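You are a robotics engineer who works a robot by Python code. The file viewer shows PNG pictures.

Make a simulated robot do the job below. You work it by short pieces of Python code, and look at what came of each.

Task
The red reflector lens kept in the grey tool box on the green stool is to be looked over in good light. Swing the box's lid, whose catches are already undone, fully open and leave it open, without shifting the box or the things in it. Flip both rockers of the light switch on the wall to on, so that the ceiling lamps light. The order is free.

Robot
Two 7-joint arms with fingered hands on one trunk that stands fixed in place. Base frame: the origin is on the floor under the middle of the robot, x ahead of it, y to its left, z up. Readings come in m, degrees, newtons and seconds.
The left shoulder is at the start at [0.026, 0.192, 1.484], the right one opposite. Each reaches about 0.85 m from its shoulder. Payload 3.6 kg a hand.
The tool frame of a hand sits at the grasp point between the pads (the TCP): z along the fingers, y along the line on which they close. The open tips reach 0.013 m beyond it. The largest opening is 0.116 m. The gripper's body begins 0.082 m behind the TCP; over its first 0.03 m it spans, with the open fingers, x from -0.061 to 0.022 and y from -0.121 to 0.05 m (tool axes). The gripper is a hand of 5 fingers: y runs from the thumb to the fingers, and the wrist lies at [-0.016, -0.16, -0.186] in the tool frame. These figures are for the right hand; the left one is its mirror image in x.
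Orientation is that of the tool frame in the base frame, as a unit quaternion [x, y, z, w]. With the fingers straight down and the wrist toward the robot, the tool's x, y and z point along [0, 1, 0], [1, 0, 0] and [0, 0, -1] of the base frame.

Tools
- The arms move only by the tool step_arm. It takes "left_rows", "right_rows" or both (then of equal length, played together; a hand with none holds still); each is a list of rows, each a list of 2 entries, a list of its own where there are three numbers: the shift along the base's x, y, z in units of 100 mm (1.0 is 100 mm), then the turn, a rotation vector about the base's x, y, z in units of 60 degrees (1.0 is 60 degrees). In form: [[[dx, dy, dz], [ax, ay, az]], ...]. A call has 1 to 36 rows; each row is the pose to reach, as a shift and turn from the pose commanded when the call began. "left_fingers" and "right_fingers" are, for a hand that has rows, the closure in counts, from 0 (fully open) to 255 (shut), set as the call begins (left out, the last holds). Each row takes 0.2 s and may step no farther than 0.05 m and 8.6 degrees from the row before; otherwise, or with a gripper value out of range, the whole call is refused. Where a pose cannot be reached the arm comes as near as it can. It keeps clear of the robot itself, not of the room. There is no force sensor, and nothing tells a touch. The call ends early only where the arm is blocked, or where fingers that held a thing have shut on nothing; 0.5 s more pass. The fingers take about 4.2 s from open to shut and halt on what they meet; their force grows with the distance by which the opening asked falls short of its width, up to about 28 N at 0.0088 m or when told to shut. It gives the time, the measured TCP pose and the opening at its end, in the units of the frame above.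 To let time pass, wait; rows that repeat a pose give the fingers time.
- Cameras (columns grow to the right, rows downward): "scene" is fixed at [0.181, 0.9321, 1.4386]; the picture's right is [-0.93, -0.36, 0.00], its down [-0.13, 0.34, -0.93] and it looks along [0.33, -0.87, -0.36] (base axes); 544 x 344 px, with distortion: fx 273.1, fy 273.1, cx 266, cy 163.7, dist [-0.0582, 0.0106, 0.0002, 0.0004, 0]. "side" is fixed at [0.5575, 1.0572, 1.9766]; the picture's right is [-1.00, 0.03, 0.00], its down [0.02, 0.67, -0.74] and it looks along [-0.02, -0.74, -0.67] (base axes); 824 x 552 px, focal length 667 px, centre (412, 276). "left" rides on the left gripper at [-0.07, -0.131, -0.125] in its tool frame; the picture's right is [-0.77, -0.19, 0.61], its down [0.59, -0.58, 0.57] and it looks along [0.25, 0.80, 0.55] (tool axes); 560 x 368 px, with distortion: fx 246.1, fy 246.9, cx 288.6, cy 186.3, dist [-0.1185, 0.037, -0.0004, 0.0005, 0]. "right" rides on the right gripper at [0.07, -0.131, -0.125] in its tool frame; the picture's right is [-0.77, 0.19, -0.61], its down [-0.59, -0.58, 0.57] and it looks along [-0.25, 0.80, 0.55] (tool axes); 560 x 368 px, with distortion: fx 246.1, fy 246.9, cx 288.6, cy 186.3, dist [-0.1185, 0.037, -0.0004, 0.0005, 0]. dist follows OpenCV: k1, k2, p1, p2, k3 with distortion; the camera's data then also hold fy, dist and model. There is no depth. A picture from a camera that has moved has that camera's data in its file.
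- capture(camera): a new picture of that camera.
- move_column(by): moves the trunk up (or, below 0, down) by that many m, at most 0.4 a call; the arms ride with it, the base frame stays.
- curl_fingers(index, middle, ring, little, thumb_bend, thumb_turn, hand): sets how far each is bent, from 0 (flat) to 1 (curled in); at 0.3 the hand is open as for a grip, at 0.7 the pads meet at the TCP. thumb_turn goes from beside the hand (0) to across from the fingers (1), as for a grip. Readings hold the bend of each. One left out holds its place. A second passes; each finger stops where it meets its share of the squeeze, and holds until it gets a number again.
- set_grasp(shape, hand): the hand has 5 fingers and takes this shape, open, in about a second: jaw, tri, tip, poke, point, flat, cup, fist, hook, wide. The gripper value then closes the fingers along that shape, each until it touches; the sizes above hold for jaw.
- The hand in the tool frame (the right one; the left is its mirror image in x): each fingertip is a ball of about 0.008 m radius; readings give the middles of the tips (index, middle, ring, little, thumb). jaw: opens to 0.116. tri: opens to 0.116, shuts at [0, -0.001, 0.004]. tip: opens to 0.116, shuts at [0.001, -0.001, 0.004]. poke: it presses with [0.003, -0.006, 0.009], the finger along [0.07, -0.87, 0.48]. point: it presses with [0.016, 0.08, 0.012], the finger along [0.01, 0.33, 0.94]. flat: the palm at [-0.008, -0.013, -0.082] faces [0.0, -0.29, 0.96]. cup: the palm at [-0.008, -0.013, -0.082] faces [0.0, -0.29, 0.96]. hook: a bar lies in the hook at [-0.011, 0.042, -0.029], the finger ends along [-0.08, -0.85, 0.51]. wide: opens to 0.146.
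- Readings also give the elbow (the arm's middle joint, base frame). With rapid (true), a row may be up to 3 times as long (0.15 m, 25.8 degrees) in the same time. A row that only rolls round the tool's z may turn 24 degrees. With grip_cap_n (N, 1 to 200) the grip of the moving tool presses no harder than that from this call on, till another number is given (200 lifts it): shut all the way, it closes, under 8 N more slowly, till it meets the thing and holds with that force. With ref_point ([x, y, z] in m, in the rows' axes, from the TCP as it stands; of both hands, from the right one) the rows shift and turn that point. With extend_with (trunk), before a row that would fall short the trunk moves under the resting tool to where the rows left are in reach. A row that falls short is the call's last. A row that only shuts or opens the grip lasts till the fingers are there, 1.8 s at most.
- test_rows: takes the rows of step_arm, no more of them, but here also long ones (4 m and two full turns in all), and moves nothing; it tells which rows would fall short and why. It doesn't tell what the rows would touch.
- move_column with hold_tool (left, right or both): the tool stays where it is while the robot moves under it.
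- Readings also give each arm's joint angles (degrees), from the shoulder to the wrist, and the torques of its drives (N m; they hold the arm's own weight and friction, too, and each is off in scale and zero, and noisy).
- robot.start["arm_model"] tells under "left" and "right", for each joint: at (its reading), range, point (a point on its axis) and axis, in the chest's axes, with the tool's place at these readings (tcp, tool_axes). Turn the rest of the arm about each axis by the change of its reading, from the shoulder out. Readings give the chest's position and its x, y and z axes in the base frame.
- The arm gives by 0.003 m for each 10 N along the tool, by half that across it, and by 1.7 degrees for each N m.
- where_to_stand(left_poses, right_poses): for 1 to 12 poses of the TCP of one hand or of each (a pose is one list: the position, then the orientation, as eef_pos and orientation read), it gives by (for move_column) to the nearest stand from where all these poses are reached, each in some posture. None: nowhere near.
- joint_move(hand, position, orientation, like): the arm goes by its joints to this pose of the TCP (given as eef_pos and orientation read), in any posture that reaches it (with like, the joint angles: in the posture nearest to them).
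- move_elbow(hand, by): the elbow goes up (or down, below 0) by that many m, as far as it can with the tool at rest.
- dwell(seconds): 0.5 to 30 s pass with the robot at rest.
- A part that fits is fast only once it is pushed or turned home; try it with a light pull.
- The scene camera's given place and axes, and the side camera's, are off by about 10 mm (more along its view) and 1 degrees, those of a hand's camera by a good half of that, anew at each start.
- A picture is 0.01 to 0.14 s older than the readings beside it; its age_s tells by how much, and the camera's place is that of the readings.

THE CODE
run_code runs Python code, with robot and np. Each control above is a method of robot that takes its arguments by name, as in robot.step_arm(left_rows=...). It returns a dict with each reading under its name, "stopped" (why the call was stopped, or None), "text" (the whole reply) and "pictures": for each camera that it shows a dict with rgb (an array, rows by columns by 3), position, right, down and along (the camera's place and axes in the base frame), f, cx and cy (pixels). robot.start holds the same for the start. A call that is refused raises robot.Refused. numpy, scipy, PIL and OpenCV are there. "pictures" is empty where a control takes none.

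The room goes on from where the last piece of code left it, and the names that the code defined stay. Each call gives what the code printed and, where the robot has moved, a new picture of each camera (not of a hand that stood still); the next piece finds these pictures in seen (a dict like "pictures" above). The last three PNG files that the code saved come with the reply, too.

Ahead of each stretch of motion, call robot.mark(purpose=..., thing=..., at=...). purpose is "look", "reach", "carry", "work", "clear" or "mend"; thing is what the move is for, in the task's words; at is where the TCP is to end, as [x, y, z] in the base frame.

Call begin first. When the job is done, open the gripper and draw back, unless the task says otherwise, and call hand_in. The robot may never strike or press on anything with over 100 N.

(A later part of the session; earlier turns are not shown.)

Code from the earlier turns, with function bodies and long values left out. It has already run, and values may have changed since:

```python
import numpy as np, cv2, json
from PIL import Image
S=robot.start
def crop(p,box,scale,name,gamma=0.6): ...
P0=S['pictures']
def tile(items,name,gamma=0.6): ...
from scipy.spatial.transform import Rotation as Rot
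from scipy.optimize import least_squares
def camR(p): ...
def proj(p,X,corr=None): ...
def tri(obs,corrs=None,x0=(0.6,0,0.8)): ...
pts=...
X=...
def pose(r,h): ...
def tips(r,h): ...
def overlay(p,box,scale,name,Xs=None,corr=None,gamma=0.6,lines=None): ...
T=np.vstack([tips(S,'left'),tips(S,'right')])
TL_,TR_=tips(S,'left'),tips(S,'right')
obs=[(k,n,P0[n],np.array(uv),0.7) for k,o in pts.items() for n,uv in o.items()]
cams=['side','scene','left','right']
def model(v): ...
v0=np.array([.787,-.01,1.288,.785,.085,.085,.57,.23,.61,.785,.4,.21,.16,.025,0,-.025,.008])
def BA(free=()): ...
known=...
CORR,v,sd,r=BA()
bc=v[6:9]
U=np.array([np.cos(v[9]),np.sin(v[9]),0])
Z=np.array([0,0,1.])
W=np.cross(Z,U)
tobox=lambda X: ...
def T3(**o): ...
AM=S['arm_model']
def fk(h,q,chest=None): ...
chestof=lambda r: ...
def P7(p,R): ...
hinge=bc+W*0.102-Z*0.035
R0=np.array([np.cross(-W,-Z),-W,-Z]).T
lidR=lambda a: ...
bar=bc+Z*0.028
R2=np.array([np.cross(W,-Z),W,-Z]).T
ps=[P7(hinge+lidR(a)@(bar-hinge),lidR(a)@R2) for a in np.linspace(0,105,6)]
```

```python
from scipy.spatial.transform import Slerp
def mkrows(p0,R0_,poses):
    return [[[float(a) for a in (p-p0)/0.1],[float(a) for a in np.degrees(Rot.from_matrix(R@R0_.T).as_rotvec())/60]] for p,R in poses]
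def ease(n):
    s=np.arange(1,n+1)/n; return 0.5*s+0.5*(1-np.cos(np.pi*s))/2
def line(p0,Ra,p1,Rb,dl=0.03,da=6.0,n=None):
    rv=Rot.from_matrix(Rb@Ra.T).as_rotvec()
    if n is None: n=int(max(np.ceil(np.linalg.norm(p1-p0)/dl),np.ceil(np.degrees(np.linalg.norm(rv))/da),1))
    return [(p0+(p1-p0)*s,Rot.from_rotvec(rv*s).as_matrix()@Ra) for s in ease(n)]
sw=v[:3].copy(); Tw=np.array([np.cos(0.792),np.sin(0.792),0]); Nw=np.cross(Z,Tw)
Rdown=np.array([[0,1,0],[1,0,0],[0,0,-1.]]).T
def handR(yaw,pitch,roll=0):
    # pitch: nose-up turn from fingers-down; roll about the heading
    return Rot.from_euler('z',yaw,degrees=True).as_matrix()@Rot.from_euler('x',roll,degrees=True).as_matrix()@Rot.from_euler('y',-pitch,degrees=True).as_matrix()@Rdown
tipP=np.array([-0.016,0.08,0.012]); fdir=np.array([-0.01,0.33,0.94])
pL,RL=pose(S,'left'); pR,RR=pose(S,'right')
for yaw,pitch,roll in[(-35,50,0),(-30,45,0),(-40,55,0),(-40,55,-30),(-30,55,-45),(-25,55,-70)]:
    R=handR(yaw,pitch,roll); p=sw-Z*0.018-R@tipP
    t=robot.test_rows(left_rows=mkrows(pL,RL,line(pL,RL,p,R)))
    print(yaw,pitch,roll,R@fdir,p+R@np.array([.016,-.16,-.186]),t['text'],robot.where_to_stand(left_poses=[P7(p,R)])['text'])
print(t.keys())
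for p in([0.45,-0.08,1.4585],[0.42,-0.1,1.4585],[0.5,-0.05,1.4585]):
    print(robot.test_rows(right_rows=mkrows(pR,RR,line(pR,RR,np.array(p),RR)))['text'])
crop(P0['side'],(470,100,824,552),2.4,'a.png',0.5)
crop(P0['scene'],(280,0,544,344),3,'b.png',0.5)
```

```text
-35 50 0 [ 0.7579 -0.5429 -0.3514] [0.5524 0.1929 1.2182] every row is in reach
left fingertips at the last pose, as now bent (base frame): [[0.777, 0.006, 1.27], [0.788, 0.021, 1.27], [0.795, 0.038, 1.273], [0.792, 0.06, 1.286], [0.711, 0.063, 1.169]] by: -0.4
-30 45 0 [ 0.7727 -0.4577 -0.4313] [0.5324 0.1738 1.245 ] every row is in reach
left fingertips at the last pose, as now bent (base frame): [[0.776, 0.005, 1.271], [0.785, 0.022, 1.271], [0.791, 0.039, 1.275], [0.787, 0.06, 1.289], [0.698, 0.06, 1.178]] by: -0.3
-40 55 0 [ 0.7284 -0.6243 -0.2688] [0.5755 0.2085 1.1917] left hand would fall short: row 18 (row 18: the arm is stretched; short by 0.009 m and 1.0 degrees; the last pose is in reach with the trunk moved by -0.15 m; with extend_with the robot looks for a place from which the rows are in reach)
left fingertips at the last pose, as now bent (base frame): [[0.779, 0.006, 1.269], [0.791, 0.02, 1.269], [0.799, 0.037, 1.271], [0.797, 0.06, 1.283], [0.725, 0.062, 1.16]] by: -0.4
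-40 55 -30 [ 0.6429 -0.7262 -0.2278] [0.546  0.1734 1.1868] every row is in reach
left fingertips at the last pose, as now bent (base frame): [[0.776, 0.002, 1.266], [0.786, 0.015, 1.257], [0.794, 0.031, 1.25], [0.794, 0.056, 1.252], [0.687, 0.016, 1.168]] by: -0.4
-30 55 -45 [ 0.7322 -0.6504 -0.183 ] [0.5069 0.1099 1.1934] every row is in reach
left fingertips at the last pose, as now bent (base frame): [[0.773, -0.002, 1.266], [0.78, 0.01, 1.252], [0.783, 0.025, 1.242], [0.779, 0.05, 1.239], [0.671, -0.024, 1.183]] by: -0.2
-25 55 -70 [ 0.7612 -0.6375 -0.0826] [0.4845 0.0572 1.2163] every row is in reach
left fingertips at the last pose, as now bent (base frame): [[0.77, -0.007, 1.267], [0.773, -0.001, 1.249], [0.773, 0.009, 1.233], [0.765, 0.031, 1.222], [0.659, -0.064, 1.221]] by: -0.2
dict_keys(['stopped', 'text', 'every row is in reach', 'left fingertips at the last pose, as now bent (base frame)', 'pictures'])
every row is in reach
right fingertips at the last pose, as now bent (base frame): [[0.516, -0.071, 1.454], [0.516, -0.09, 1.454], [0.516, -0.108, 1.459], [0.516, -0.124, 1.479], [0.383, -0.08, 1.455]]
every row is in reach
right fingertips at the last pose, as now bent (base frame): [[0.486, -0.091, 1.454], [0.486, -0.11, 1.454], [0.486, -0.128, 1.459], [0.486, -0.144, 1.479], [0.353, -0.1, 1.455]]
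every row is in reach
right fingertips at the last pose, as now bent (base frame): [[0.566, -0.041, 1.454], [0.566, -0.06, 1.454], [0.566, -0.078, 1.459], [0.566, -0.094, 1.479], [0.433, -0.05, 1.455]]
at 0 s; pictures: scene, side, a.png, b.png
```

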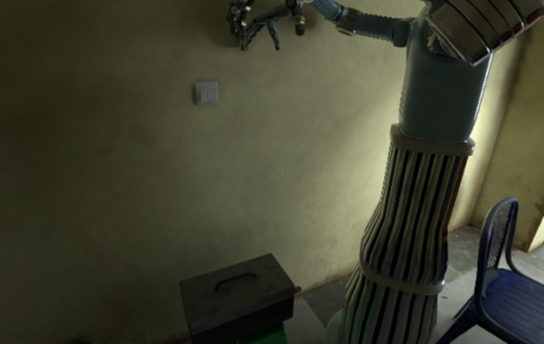

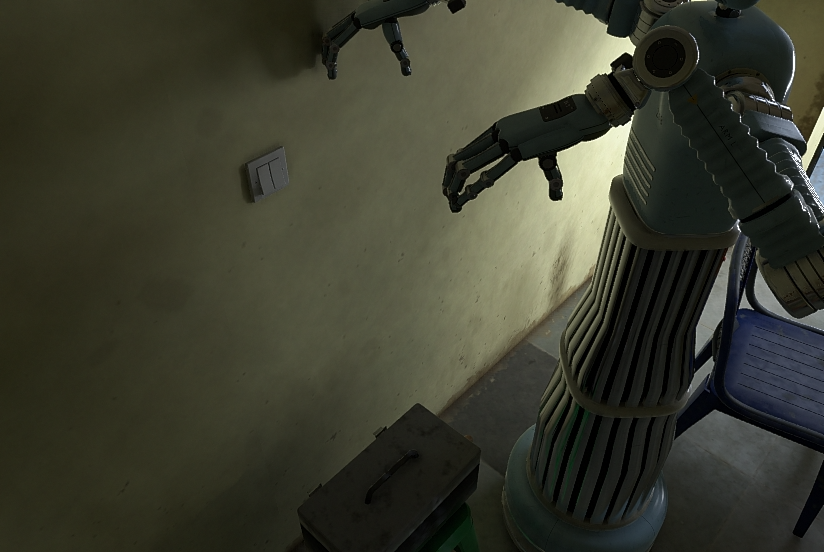

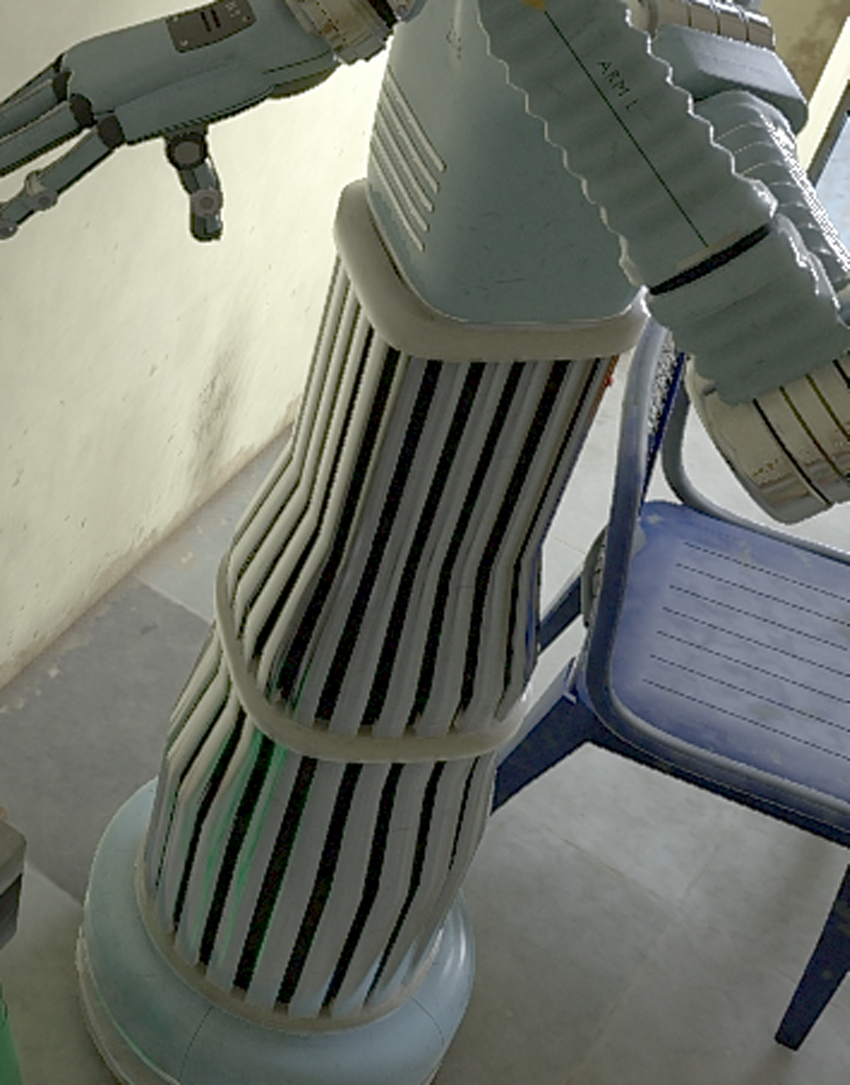

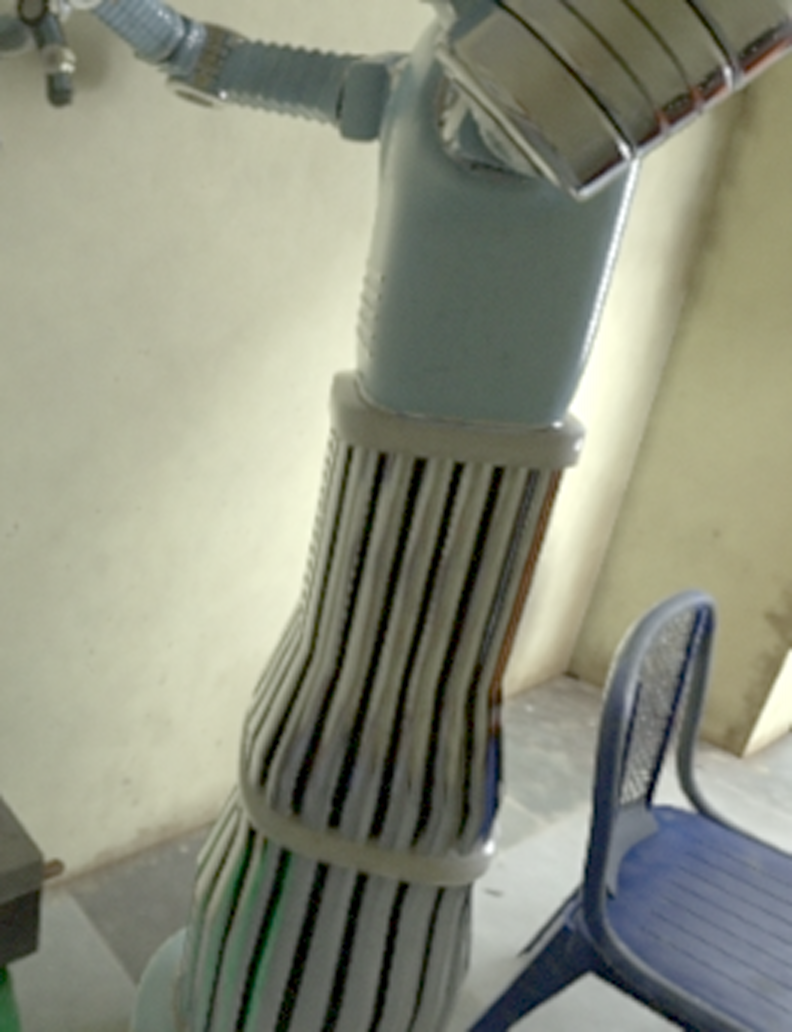

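```python
CMD={'left':(pL,RL),'right':(pR,RR)}
LOG=[]
def show(r,h='left'):
    print('stopped',r['stopped'],'t',r.get('t'))
    for k in r:
        if k.startswith(h+'_') or k.startswith('chest') or k.startswith('trunk'): print(' ',k,r[k])
def go(left=None,right=None,**kw):
    a={}
    if left: a['left_rows']=mkrows(*CMD['left'],left)
    if right: a['right_rows']=mkrows(*CMD['right'],right)
    r=robot.step_arm(**a,**kw); LOG.append(r)
    for h,ps in(('left',left),('right',right)):
        if ps: CMD[h]=ps[-1] if r['stopped'] is None else pose(r,h)
    return r
def test(left=None,right=None):
    a={}
    if left: a['left_rows']=mkrows(*CMD['left'],left)
    if right: a['right_rows']=mkrows(*CMD['right'],right)
    return robot.test_rows(**a)['text']
Rs=handR(-28,48,-30); print(Rs@fdir)
aim1=sw+Tw*0.0125-Z*0.017
ppre=aim1+Nw*(0.010+0.008+0.04)-Rs@tipP
path=line(*CMD['left'],ppre,Rs)
tt=test(left=path+[(aim1-Rs@tipP,Rs)]); print(tt)
if 'every row is in reach' in tt:
    robot.mark(purpose='reach',thing='light switch',at=[float(a) for a in ppre])
    r=robot.set_grasp(shape='point',hand='left')
    r=go(left=path); show(r); print(ppre,tips(r,'left'))
```

```text
[ 0.7176 -0.6087 -0.3273]
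every row is in reach
left fingertips at the last pose, as now bent (base frame): [[0.782, 0.01, 1.268], [0.79, 0.025, 1.259], [0.795, 0.042, 1.253], [0.791, 0.067, 1.257], [0.684, 0.016, 1.179]]
stopped None t 5.3
  left_eef_pos [0.6921, 0.0602, 1.2237]
  left_orientation [0.703, 0.545, -0.001, 0.457]
  left_finger_gap 0.0002
  left_shape point
  left_bend [0.23, 1.0, 1.0, 1.0, 1.0, 0.88]
  left_fingertips [[-0.0161, 0.077, 0.0049], [0.0102, -0.0271, -0.0541], [0.0261, -0.0308, -0.0596], [0.037, -0.0317, -0.066], [-0.0187, 0.0299, -0.037]]
  left_joint angles [31.2, 25.0, -28.4, 70.7, 29.0, 6.5, 37.2]
  left_joint torques [14.93, 2.54, 4.26, 7.46, -0.08, 1.72, -0.22]
  left_elbow [0.2157, 0.2932, 1.2532]
  trunk travel left (down, up) [-0.676, 0.087]
  chest position [0.0012, -0.0004, 1.4824]
  chest axes [[1.0, -0.0001, -0.0024], [0.0001, 1.0, 0.0001], [0.0024, -0.0001, 1.0]]
[0.6914 0.0597 1.2232] [[0.7471 0.0456 1.2783]
 [0.6486 0.1025 1.2327]
 [0.6495 0.1182 1.2256]
 [0.65   0.1306 1.2233]
 [0.6891 0.0701 1.2738]]
at 5 s; pictures: scene, left, side
```

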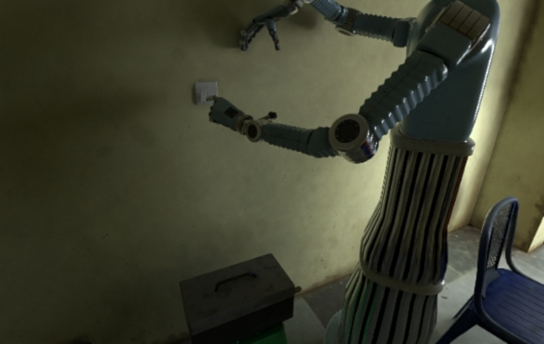

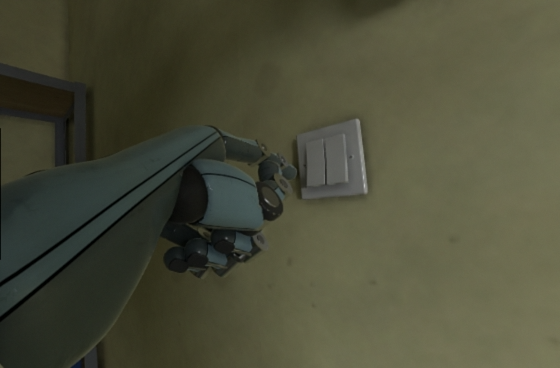

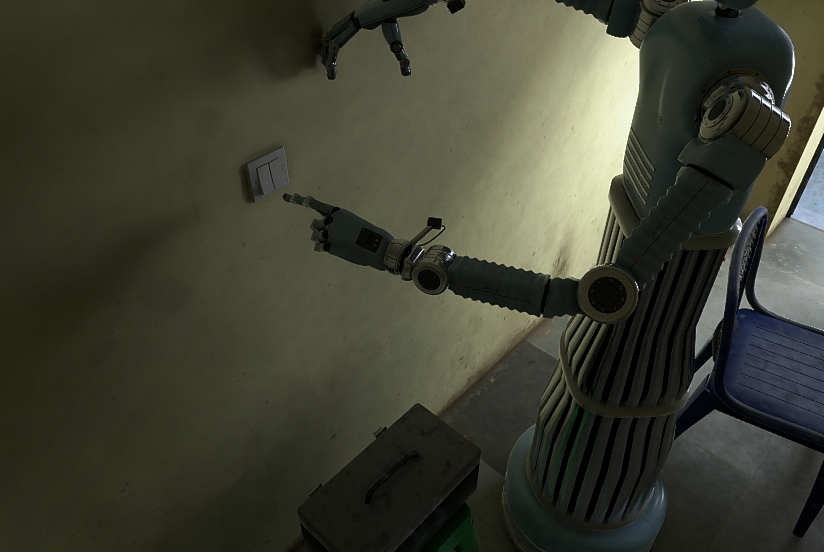

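```python
P1=dict(seen); r1=robot.capture(camera='right'); P1['right']=r1['pictures']['right']; show(r1)
t1=tips(r1,'left')[0]; print(t1)
M=model(v); X=np.array([M[k] for k in('TL','TR','BR','BL','RT','RB')]+[t1])
overlay(P1['left'],(260,105,380,210),8,'a.png',X,CORR['left'])
overlay(P1['side'],(235,135,325,225),10,'b.png',X,CORR['side'])
overlay(P1['right'],(140,120,250,215),9,'c.png',X,CORR['right'])
```

```text
stopped None t None
Traceback (most recent call last):
  File "code8", line 3, in <module>
    t1=tips(r1,'left')[0]; print(t1)
       ~~~~^^^^^^^^^^^
  File "code3", line 39, in tips
    p,R=pose(r,h); return p+np.array(r[h+'_fingertips'])@R.T
        ~~~~^^^^^
  File "code3", line 37, in pose
    def pose(r,h): return np.array(r[h+'_eef_pos']),Rot.from_quat(r[h+'_orientation']).as_matrix()
                                   ~^^^^^^^^^^^^^^
KeyError: 'left_eef_pos'
at 5 s; pictures: none, as the robot has not moved
```

```python
r1=LOG[-1]
t1=tips(r1,'left')[0]; print(t1)
M=model(v); X=np.array([M[k] for k in('TL','TR','BR','BL','RT','RB')]+[t1])
overlay(P1['left'],(260,105,380,210),8,'a.png',X,CORR['left'])
overlay(P1['side'],(235,135,325,225),10,'b.png',X,CORR['side'])
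overlay(P1['right'],(140,120,250,215),9,'c.png',X,CORR['right'])
```

```text
[0.7471 0.0456 1.2783]
at 5 s; pictures: a.png, b.png, c.png
```

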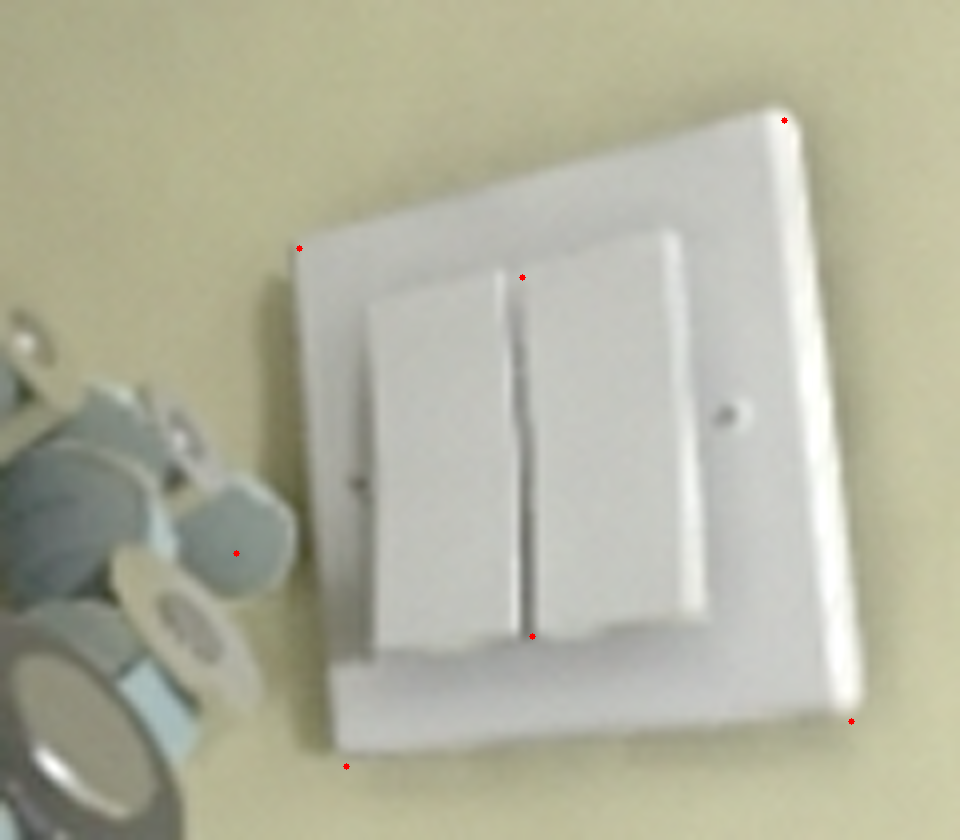

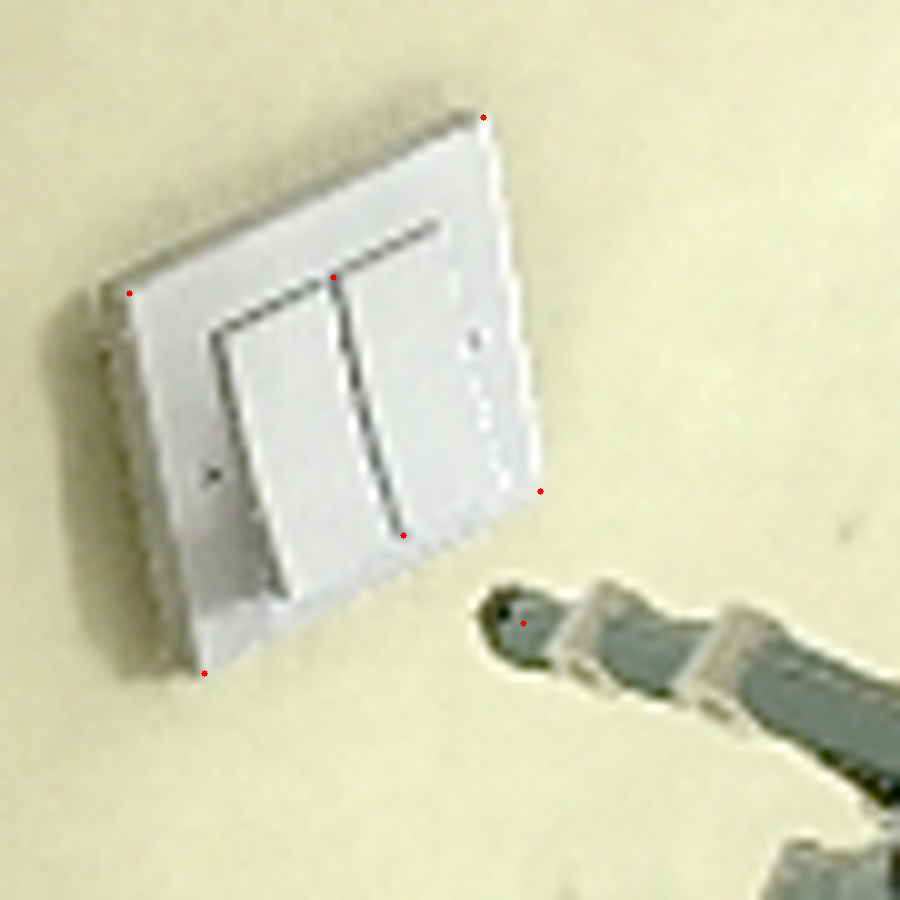

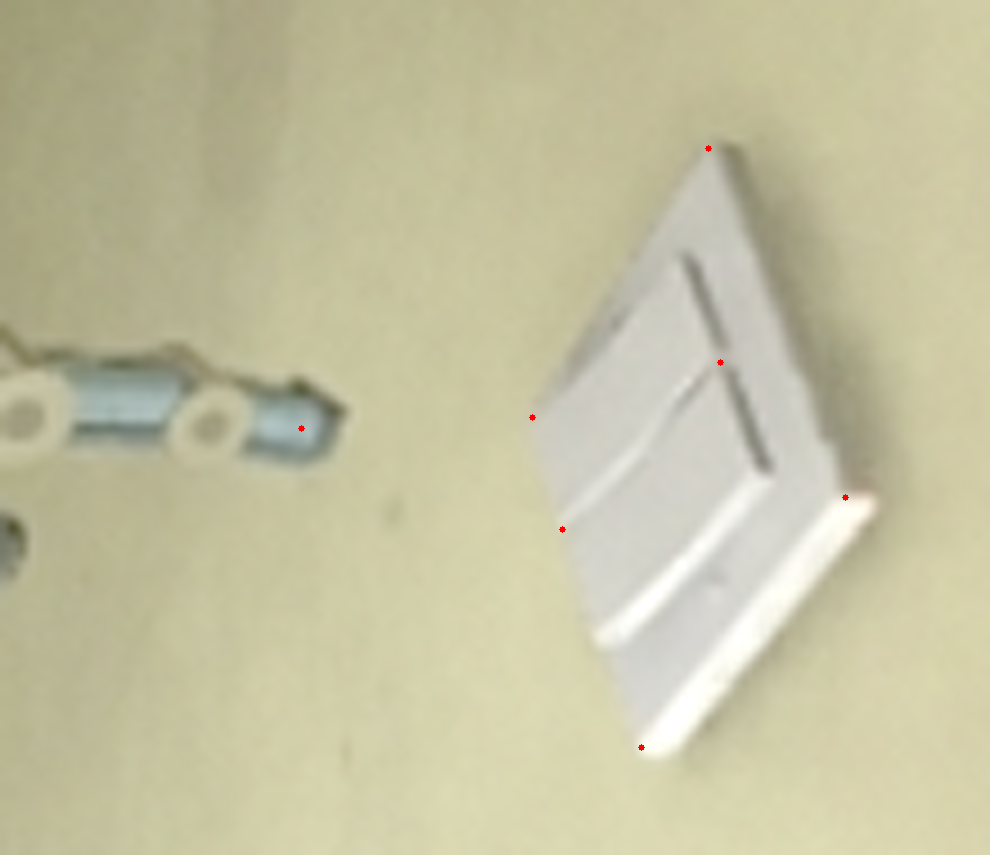

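```python
for k,uv in dict(TL=(294,243),TR=(768,112),BR=(838,710),BL=(337,757),RT=(509,268),RB=(522,630)).items():
    obs.append((k,'left',P1['left'],np.array([260+uv[0]/8,105+uv[1]/8]),0.6))
known+=[('left',P1['left'],t1,(260+238/8,105+543/8)),('side',P1['side'],t1,(235+52.0,135+62.7)),('right',P1['right'],t1,(140+303/9,120+429/9))]
CORR,v,sd,rr=BA(); print(v,sd); sw=v[:3].copy()
tipc=np.array(r1['left_fingertips'][0])
swp=lambda t,n,z: sw+Tw*t+Nw*n+Z*z-Rs@tipc
insw=lambda X:(X-sw)@np.array([Tw,Nw,Z]).T
print(insw(t1))
path=[(swp(0.0125,n,-0.0175),Rs) for n in(0.052,0.038,0.027,0.020,0.016,0.013,0.0105)]
robot.mark(purpose='work',thing='left rocker of the light switch',at=[float(a) for a in path[-1][0]])
r=go(left=path); show(r); print(insw(tips(r,'left')[0]))
def swview():
    Pn={c:robot.capture(camera=c)['pictures'][c] for c in('left','right','side')}
    tile([(Pn['left'],(250,105,380,225),5),(Pn['right'],(170,120,250,215),6),(Pn['side'],(235,135,305,215),7)],'a.png',0.8); return Pn
Pn=swview()
```

```text
[ 0.7839 -0.0075  1.2937  0.793   0.0812  0.0832  0.573   0.2287  0.6203  0.7927  0.3926  0.2035  0.1597  0.0276  0.004  -0.0261  0.0117] [0.0011 0.001  0.0009 0.0116 0.0007 0.0007 0.0028 0.0027 0.0053 0.004  0.0024 0.0018 0.0018 0.0007 0.001  0.0007 0.001 ]
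[ 0.0119  0.0635 -0.0155]
stopped None t 7.2
  left_eef_pos [0.7298, 0.0275, 1.2224]
  left_orientation [0.701, 0.545, 0.002, 0.46]
  left_finger_gap 0.1082
  left_shape point
  left_bend [0.24, 1.0, 1.0, 1.0, 1.0, 0.88]
  left_fingertips [[-0.0153, 0.0765, 0.005], [0.0102, -0.0271, -0.0541], [0.0261, -0.0308, -0.0596], [0.037, -0.0317, -0.066], [-0.0187, 0.0299, -0.037]]
  left_joint angles [40.1, 18.8, -30.9, 55.6, 28.7, 11.8, 37.6]
  left_joint torques [19.34, 0.64, 3.07, 7.45, -0.1, 1.67, -0.26]
  left_elbow [0.2557, 0.2514, 1.2739]
  trunk travel left (down, up) [-0.676, 0.087]
  chest position [-0.0008, 0.0008, 1.4838]
  chest axes [[1.0, 0.0012, -0.0017], [-0.0012, 1.0, -0.0005], [0.0017, 0.0005, 1.0]]
[ 0.0155  0.0147 -0.0171]
at 7 s; pictures: scene, left, side, a.png
```

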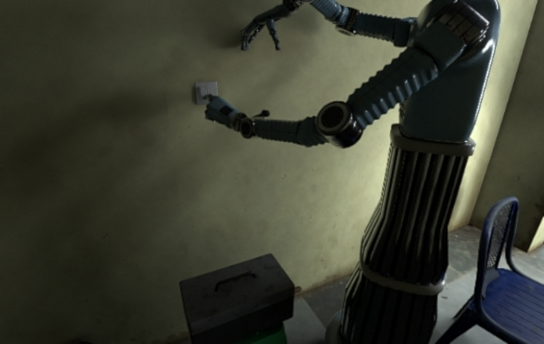

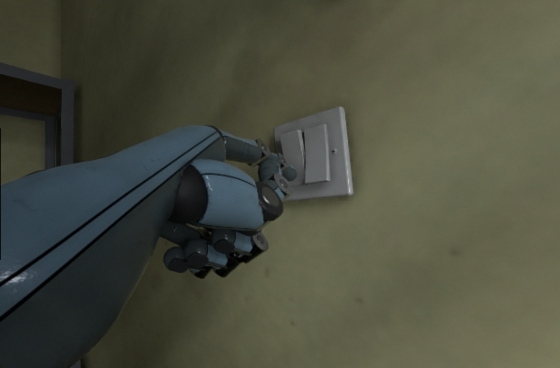

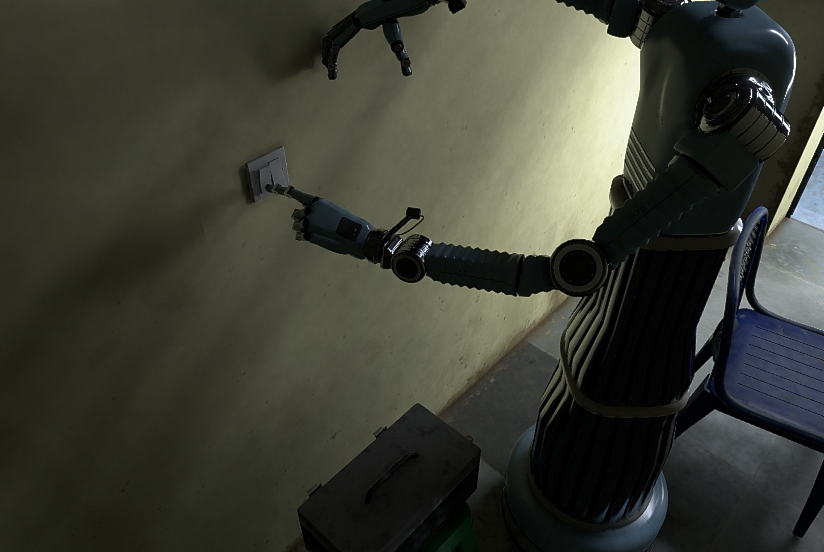

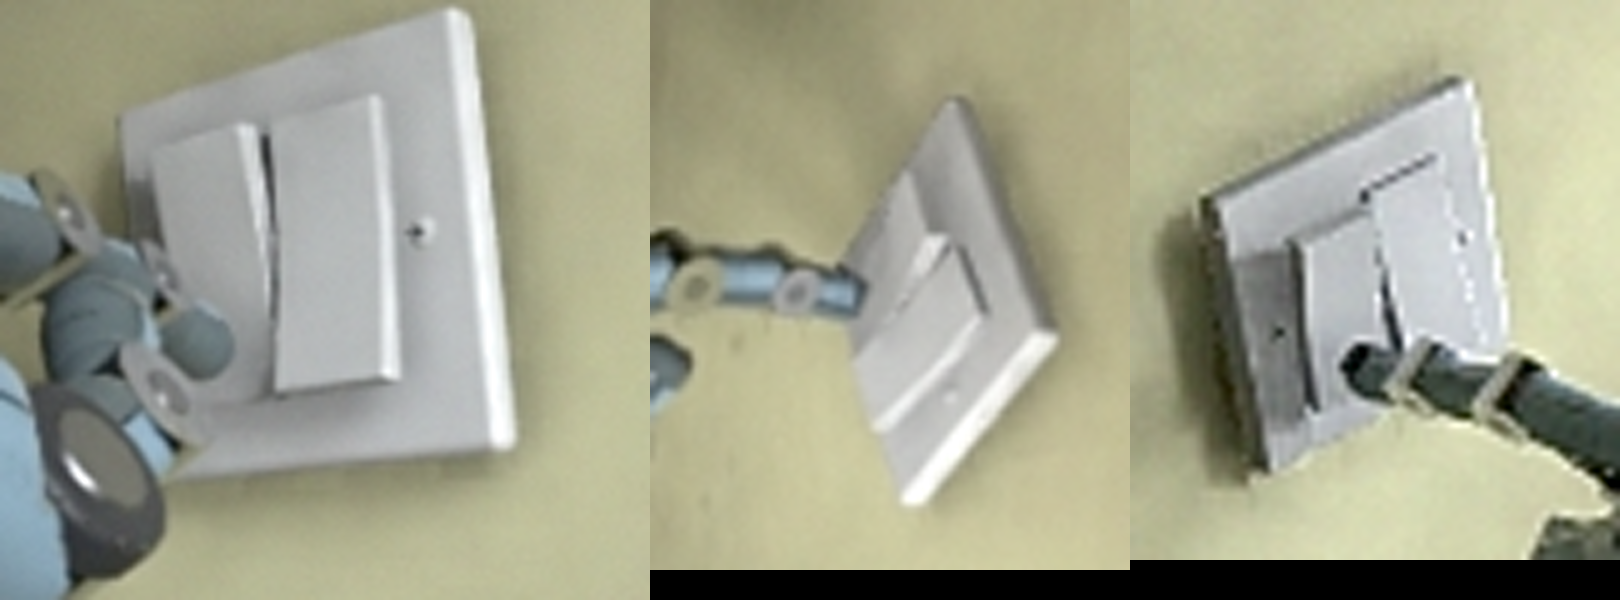

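```python
P2=dict(seen)
path=[(swp(t,n,-0.0175),Rs) for t,n in((0.0125,0.021),(0.007,0.030),(-0.006,0.032),(-0.0135,0.026),(-0.014,0.019),(-0.014,0.015),(-0.014,0.0115))]
robot.mark(purpose='work',thing='right rocker of the light switch',at=[float(a) for a in path[-1][0]])
r=go(left=path); show(r); print(insw(tips(r,'left')[0]))
Pn=swview()
```

```text
stopped None t 9.2
  left_eef_pos [0.7102, 0.0072, 1.2226]
  left_orientation [0.701, 0.546, 0.0, 0.459]
  left_finger_gap 0.1082
  left_shape point
  left_bend [0.24, 1.0, 1.0, 1.0, 1.0, 0.88]
  left_fingertips [[-0.0154, 0.0765, 0.0051], [0.0102, -0.0271, -0.0541], [0.0261, -0.0308, -0.0596], [0.037, -0.0317, -0.066], [-0.0187, 0.0299, -0.037]]
  left_joint angles [35.5, 15.8, -26.2, 62.8, 26.7, 6.7, 33.0]
  left_joint torques [18.15, 1.23, 2.46, 7.82, 0.02, 1.62, -0.17]
  left_elbow [0.2354, 0.2427, 1.2496]
  trunk travel left (down, up) [-0.676, 0.087]
  chest position [-0.0005, 0.0006, 1.4838]
  chest axes [[1.0, 0.001, -0.0019], [-0.001, 1.0, -0.0004], [0.0019, 0.0004, 1.0]]
[-0.0126  0.0141 -0.0172]
at 9 s; pictures: scene, left, side, a.png
```

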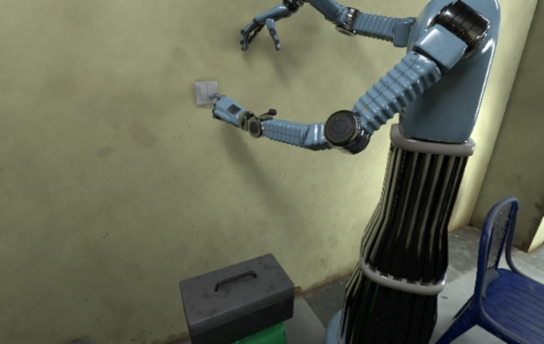

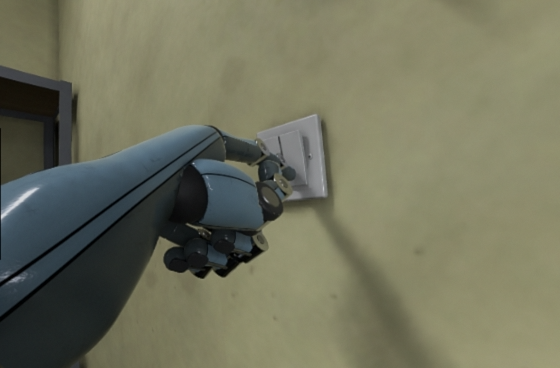

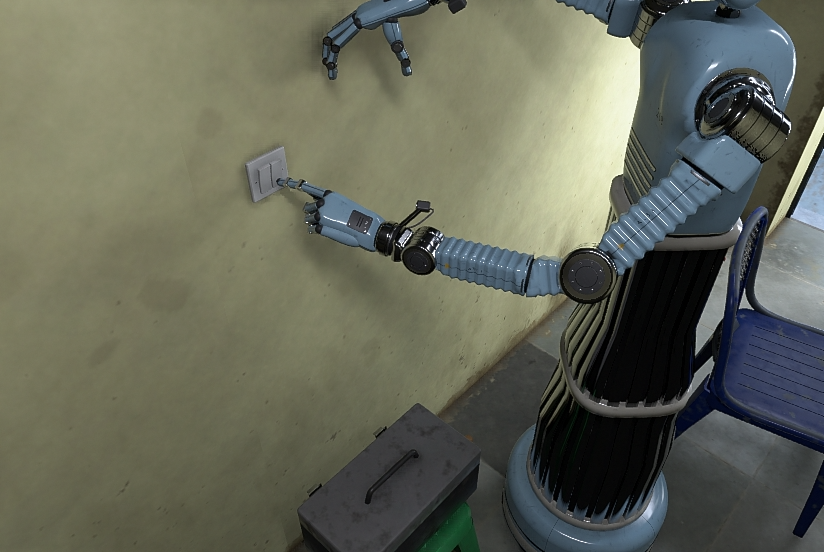

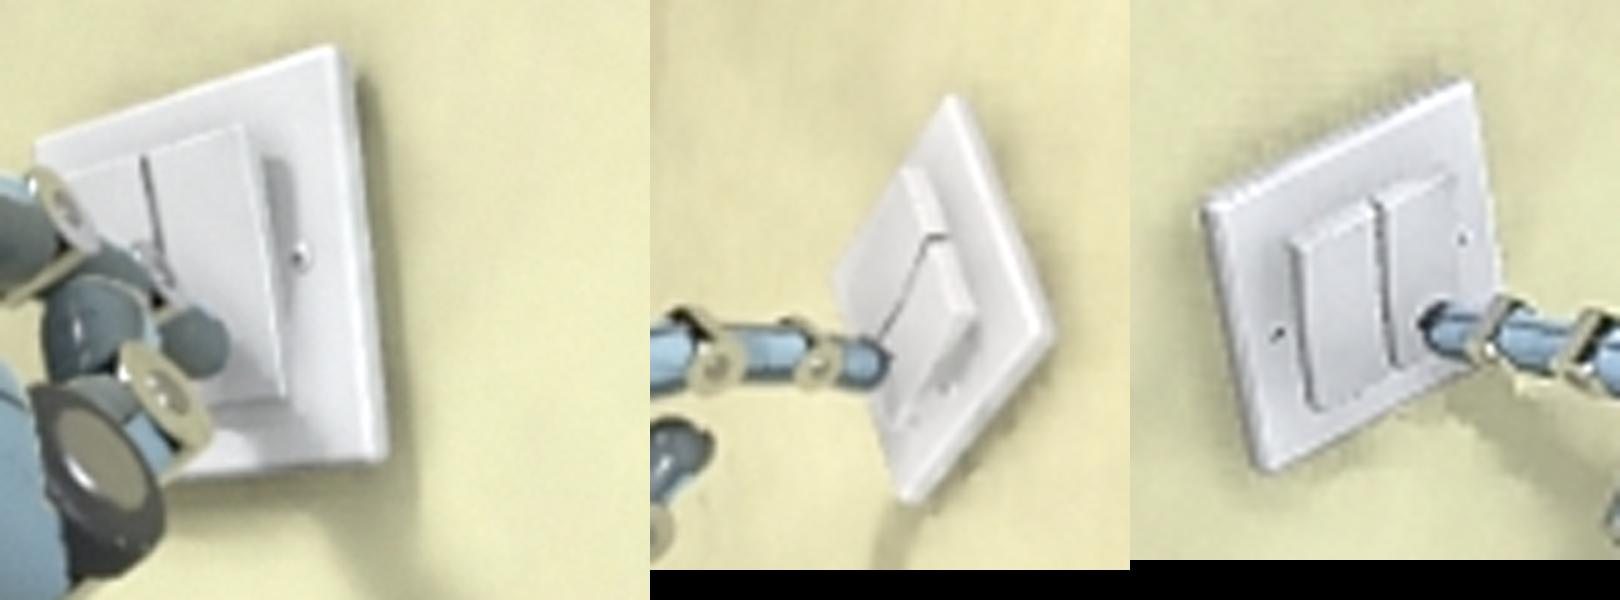

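```python
def cap(c,n=1):
    ps=[robot.capture(camera=c)['pictures'][c] for i in range(n)]
    p=dict(ps[-1]); p['rgb']=np.mean([q['rgb'].astype(np.float32) for q in ps],0); return p
P3={c:cap(c,4) for c in cams}
crop(P3['side'],(280,385,500,552),5,'a.png',0.7)
crop(P3['scene'],(165,240,315,344),7,'b.png',0.7)
crop(P3['right'],(0,225,130,368),6,'c.png',0.8)
```

```text
at 9 s; pictures: a.png, b.png, c.png
```

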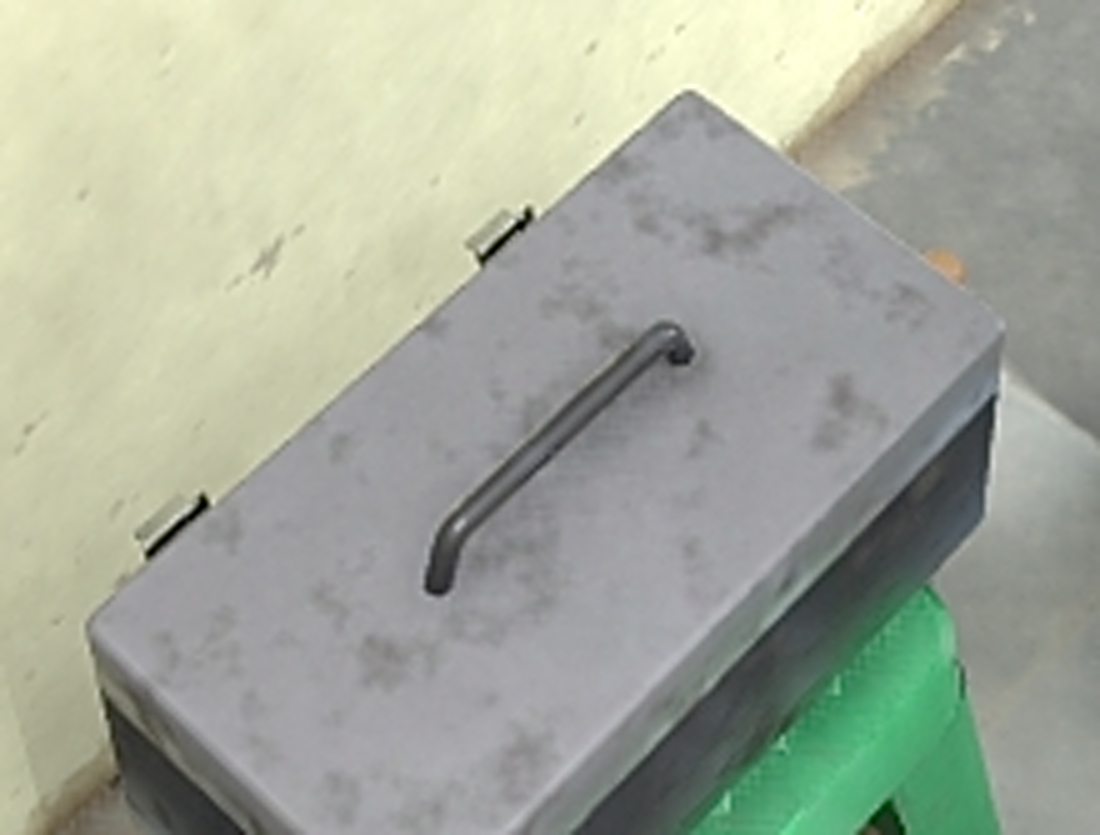

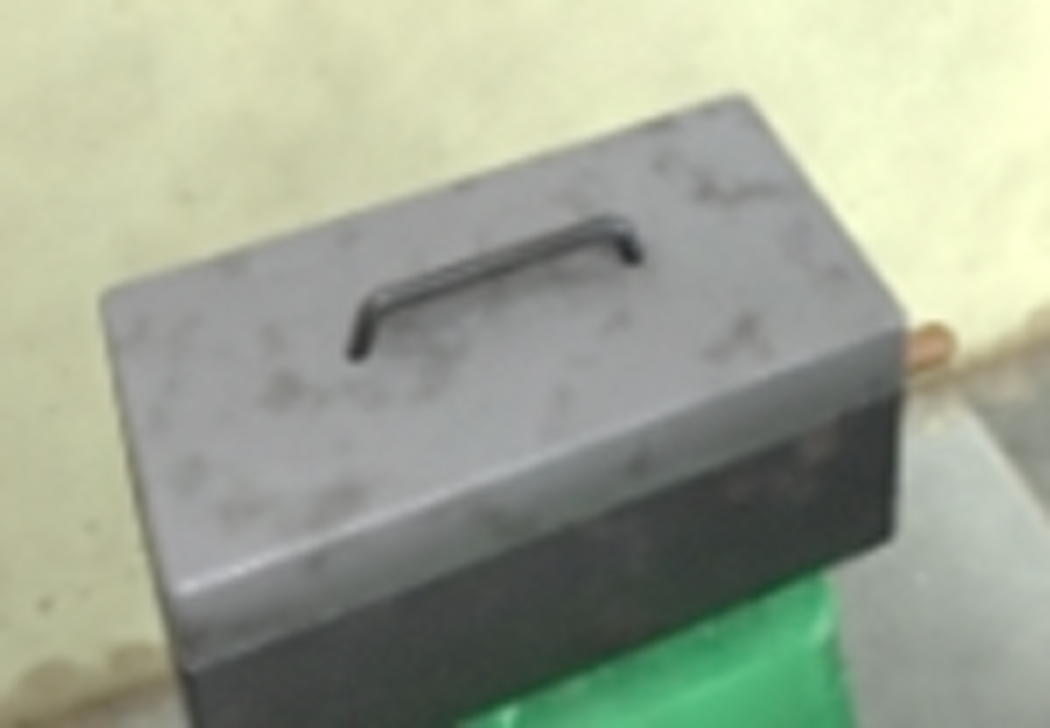

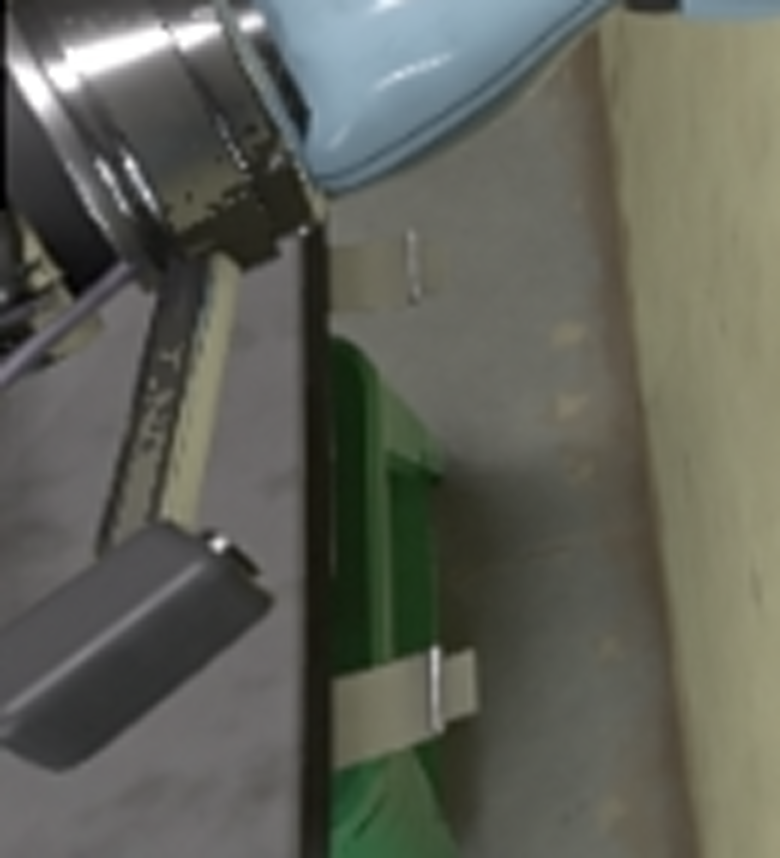

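```python
bc=v[6:9].copy(); U=np.array([np.cos(v[9]),np.sin(v[9]),0]); W=np.cross(Z,U)
hinge=bc+W*0.104-Z*0.045; bar=bc+Z*0.028
R0=np.array([np.cross(-W,-Z),-W,-Z]).T
def ik(h,p,R,q0,chest):
    lo,hi=np.array(AM[h]['range']).T
    def f(q):
        a,b,_=fk(h,q,chest); return np.r_[(a-p)*1000,np.degrees(Rot.from_matrix(b@R.T).as_rotvec())*3,(q-q0)*0.01]
    s=least_squares(f,np.clip(q0,lo+1e-3,hi-1e-3),bounds=(lo,hi)); return s.x,np.abs(s.fun[:6]).max()
for drop in(0.55,0.6,0.66):
  for ha0,ha1 in[(0,110),(10,85),(15,70)]:
    ps=[(hinge+lidR(a)@(bar-hinge)+Z*drop,lidR(ha0+(ha1-ha0)*a/110)@R0) for a in np.linspace(0,110,16)]
    pre=line(*CMD['left'],ps[0][0]+Z*0.1,ps[0][1],n=12)
    print(drop,ha0,ha1,test(left=pre+ps).split('\n')[0])
    if drop==0.6:
        q=np.array(r['left_joint angles'])
        for i,(p,R) in enumerate(pre+ps):
            q,e=ik('left',p,R,q,chestof(S))
            if i in(11,12,17,22,27): P=fk('left',q,chestof(S))[2]; print('   ',q.round(0),round(e,1),'elbow',P[3]-Z*drop,'wrist',P[5]-Z*drop)
for p in([0.45,-0.08,1.4585],[0.42,-0.1,1.48],[0.5,-0.05,1.4585],[0.47,-0.06,1.5]):
    q=np.array(S['right_joint angles'])
    for pp,R in line(pR,RR,np.array(p),RR):
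        q,e=ik('right',pp,R,q,chestof(S))
    P=fk('right',q,chestof(S))[2]; print(p,q.round(0),e,P[3],-P[3]@Nw)
```

```text
0.55 0 110 left hand would fall short: row 26, 27, 28 (row 26: joint 6 at its end (1 is at the shoulder); short by 0.006 m and 3.0 degrees; the last pose is in reach with the trunk moved by -0.15 m; with extend_with the robot looks for a place from which the rows are in reach)
0.55 10 85 every row is in reach
0.55 15 70 every row is in reach
0.6 0 110 left hand would fall short: row 28 (row 28: joint 6 at its end (1 is at the shoulder); short by 0.015 m and 7.0 degrees; the last pose is in reach with the trunk moved by -0.1 m; with extend_with the robot looks for a place from which the rows are in reach)
    [ 124.   70. -147.   90.   10.   28.  101.] 0.0 elbow [0.2169 0.3852 1.0708] wrist [0.4703 0.3527 0.9346]
    [ 104.   70. -134.   90.   13.   20.   89.] 0.0 elbow [0.2423 0.4027 1.0059] wrist [0.4703 0.3527 0.8346]
    [ 63.  91. -97.  96.  50.  43.  35.] 0.0 elbow [0.1397 0.4839 0.9254] wrist [0.3678 0.4535 0.7498]
    [ 39.  77. -92.  75.  64.  93.  23.] 0.0 elbow [0.1484 0.4762 0.8266] wrist [0.3218 0.4989 0.5959]
    [ 20.  27.  15.  24.  -0. 115.  64.] 10.5 elbow [0.1573 0.3311 0.6346] wrist [0.3315 0.4624 0.4443]
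0.6 10 85 every row is in reach
    [ 117.   78. -138.   94.   21.   24.   84.] 0.0 elbow [0.198  0.4199 1.0407] wrist [0.4489 0.3737 0.904 ]
    [  93.   77. -122.   92.   28.   20.   67.] 0.0 elbow [0.2208 0.433  0.972 ] wrist [0.4489 0.3737 0.804 ]
    [  68.   91. -103.   96.   51.   42.   36.] 0.0 elbow [0.1427 0.4817 0.9348] wrist [0.369  0.4523 0.7568]
    [  49.   86. -102.   84.   62.   81.   24.] 0.0 elbow [0.1364 0.487  0.881 ] wrist [0.3097 0.5108 0.6504]
    [ 30.  62. -91.  49.  70. 115.  32.] 0.0 elbow [0.1515 0.4432 0.7427] wrist [0.2939 0.5264 0.5047]
0.6 15 70 every row is in reach
    [ 106.   84. -125.   96.   17.   23.   83.] 0.0 elbow [0.185  0.4425 1.0105] wrist [0.4398 0.3827 0.8868]
    [  81.   80. -109.   92.   27.   20.   64.] 0.0 elbow [0.2057 0.4498 0.9434] wrist [0.4398 0.3827 0.7868]
    [ 62.  92. -94.  97.  45.  38.  40.] 0.0 elbow [0.135  0.4851 0.9288] wrist [0.3704 0.451  0.7636]
    [ 47.  92. -94.  89.  56.  70.  28.] 0.0 elbow [0.1144 0.4934 0.9011] wrist [0.3068 0.5137 0.6858]
    [ 32.  75. -93.  65.  62. 101.  27.] 0.0 elbow [0.1303 0.4773 0.8035] wrist [0.2723 0.5477 0.5613]
0.66 0 110 every row is in reach
0.66 10 85 every row is in reach
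0.66 15 70 every row is in reach
[0.45, -0.08, 1.4585] [  90.   62.  -52.  131. -112.   99.  -96.] 0.00016500133326324828 [ 0.2767 -0.3779  1.5796] 0.46238867049928795
[0.42, -0.1, 1.48] [  92.   68.  -48.  135. -105.  100.  -96.] 0.00015937036851321196 [ 0.254  -0.3968  1.5952] 0.4594608080527531
[0.5, -0.05, 1.4585] [  91.   55.  -56.  120. -118.   97. -101.] 0.00016494862028082705 [ 0.3022 -0.3442  1.5734] 0.45684927307391276
[0.47, -0.06, 1.5] [  96.   58.  -52.  122. -110.  101. -100.] 0.000130136763581183 [ 0.2891 -0.3515  1.5993] 0.4527209448514118
at 9 s; pictures: scene, side
```

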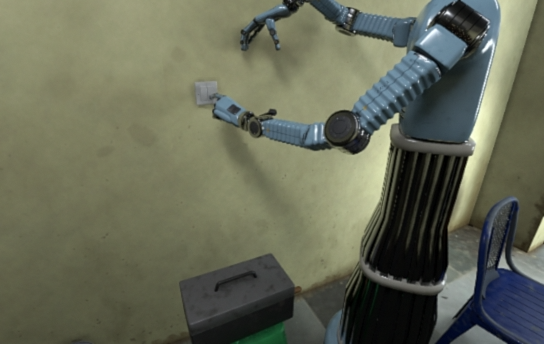

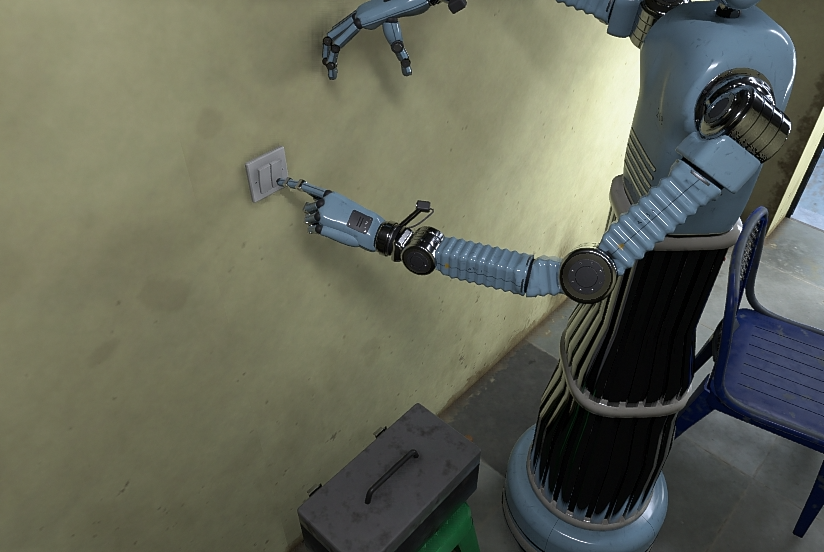

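```python
def campose(h,p,R):
    p0,Ra=pose(S,h); c=dict(P0[h]); D=R@Ra.T
    c['position']=p+D@(c['position']-p0)
    for k in('right','down','along'): c[k]=D@c[k]
    return c
for p,yaw in(([0.43,-0.08,1.4585],50),([0.42,-0.07,1.4585],60),([0.44,-0.08,1.4585],40)):
    q=np.array(S['right_joint angles']); p=np.array(p); Rr=handR(yaw,0)
    pr=line(pR,RR,p,Rr,n=14); mx=0
    for pp,R in pr:
        q,e=ik('right',pp,R,q,chestof(S)); mx=max(mx,-(pp+R@np.array([-0.04,0.085,0]))@Nw)
    P=fk('right',q,chestof(S))[2]; print(p,yaw,q.round(0),round(e,2),P[3],-P[3]@Nw,mx,test(right=pr).split('\n')[0])
    c=campose('right',p-Z*0.62,Rr)
    print(proj(c,np.array([bar,hinge-U*0.197,hinge-U*0.197+Z*0.2+W*0.08,hinge+Z*0.07+W*0.1,[0.3,0.52,0.5]])).round(0).tolist())
print(-(pR+RR@np.array([-0.04,0.085,0]))@Nw)
```

```text
[ 0.43   -0.08    1.4585] 50 [  72.   78.  -38.  124.  -83.   63. -162.] 0.0 [ 0.2071 -0.4495  1.5429] 0.46312311111292426 0.5658240241458061 every row is in reach
[[234.0, 141.0], [118.0, 175.0], [99.0, 35.0], [160.0, 80.0], [85.0, 75.0]]
[ 0.42   -0.07    1.4585] 60 [  60.   62.  -19.  120.  -84.   79. -172.] 0.02 [ 0.248  -0.4215  1.4697] 0.472573357464735 0.5649754769562149 every row is in reach
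[[260.0, 160.0], [149.0, 179.0], [152.0, 54.0], [199.0, 98.0], [134.0, 89.0]]
[ 0.44   -0.08    1.4585] 40 [  75.   77.  -41.  126.  -92.   65. -147.] 0.0 [ 0.213  -0.4441  1.5512] 0.4635153460598262 0.5663729858253675 every row is in reach
[[205.0, 129.0], [82.0, 180.0], [19.0, 17.0], [113.0, 68.0], [14.0, 62.0]]
0.5721188564989722
at 9 s; pictures: scene, side
```

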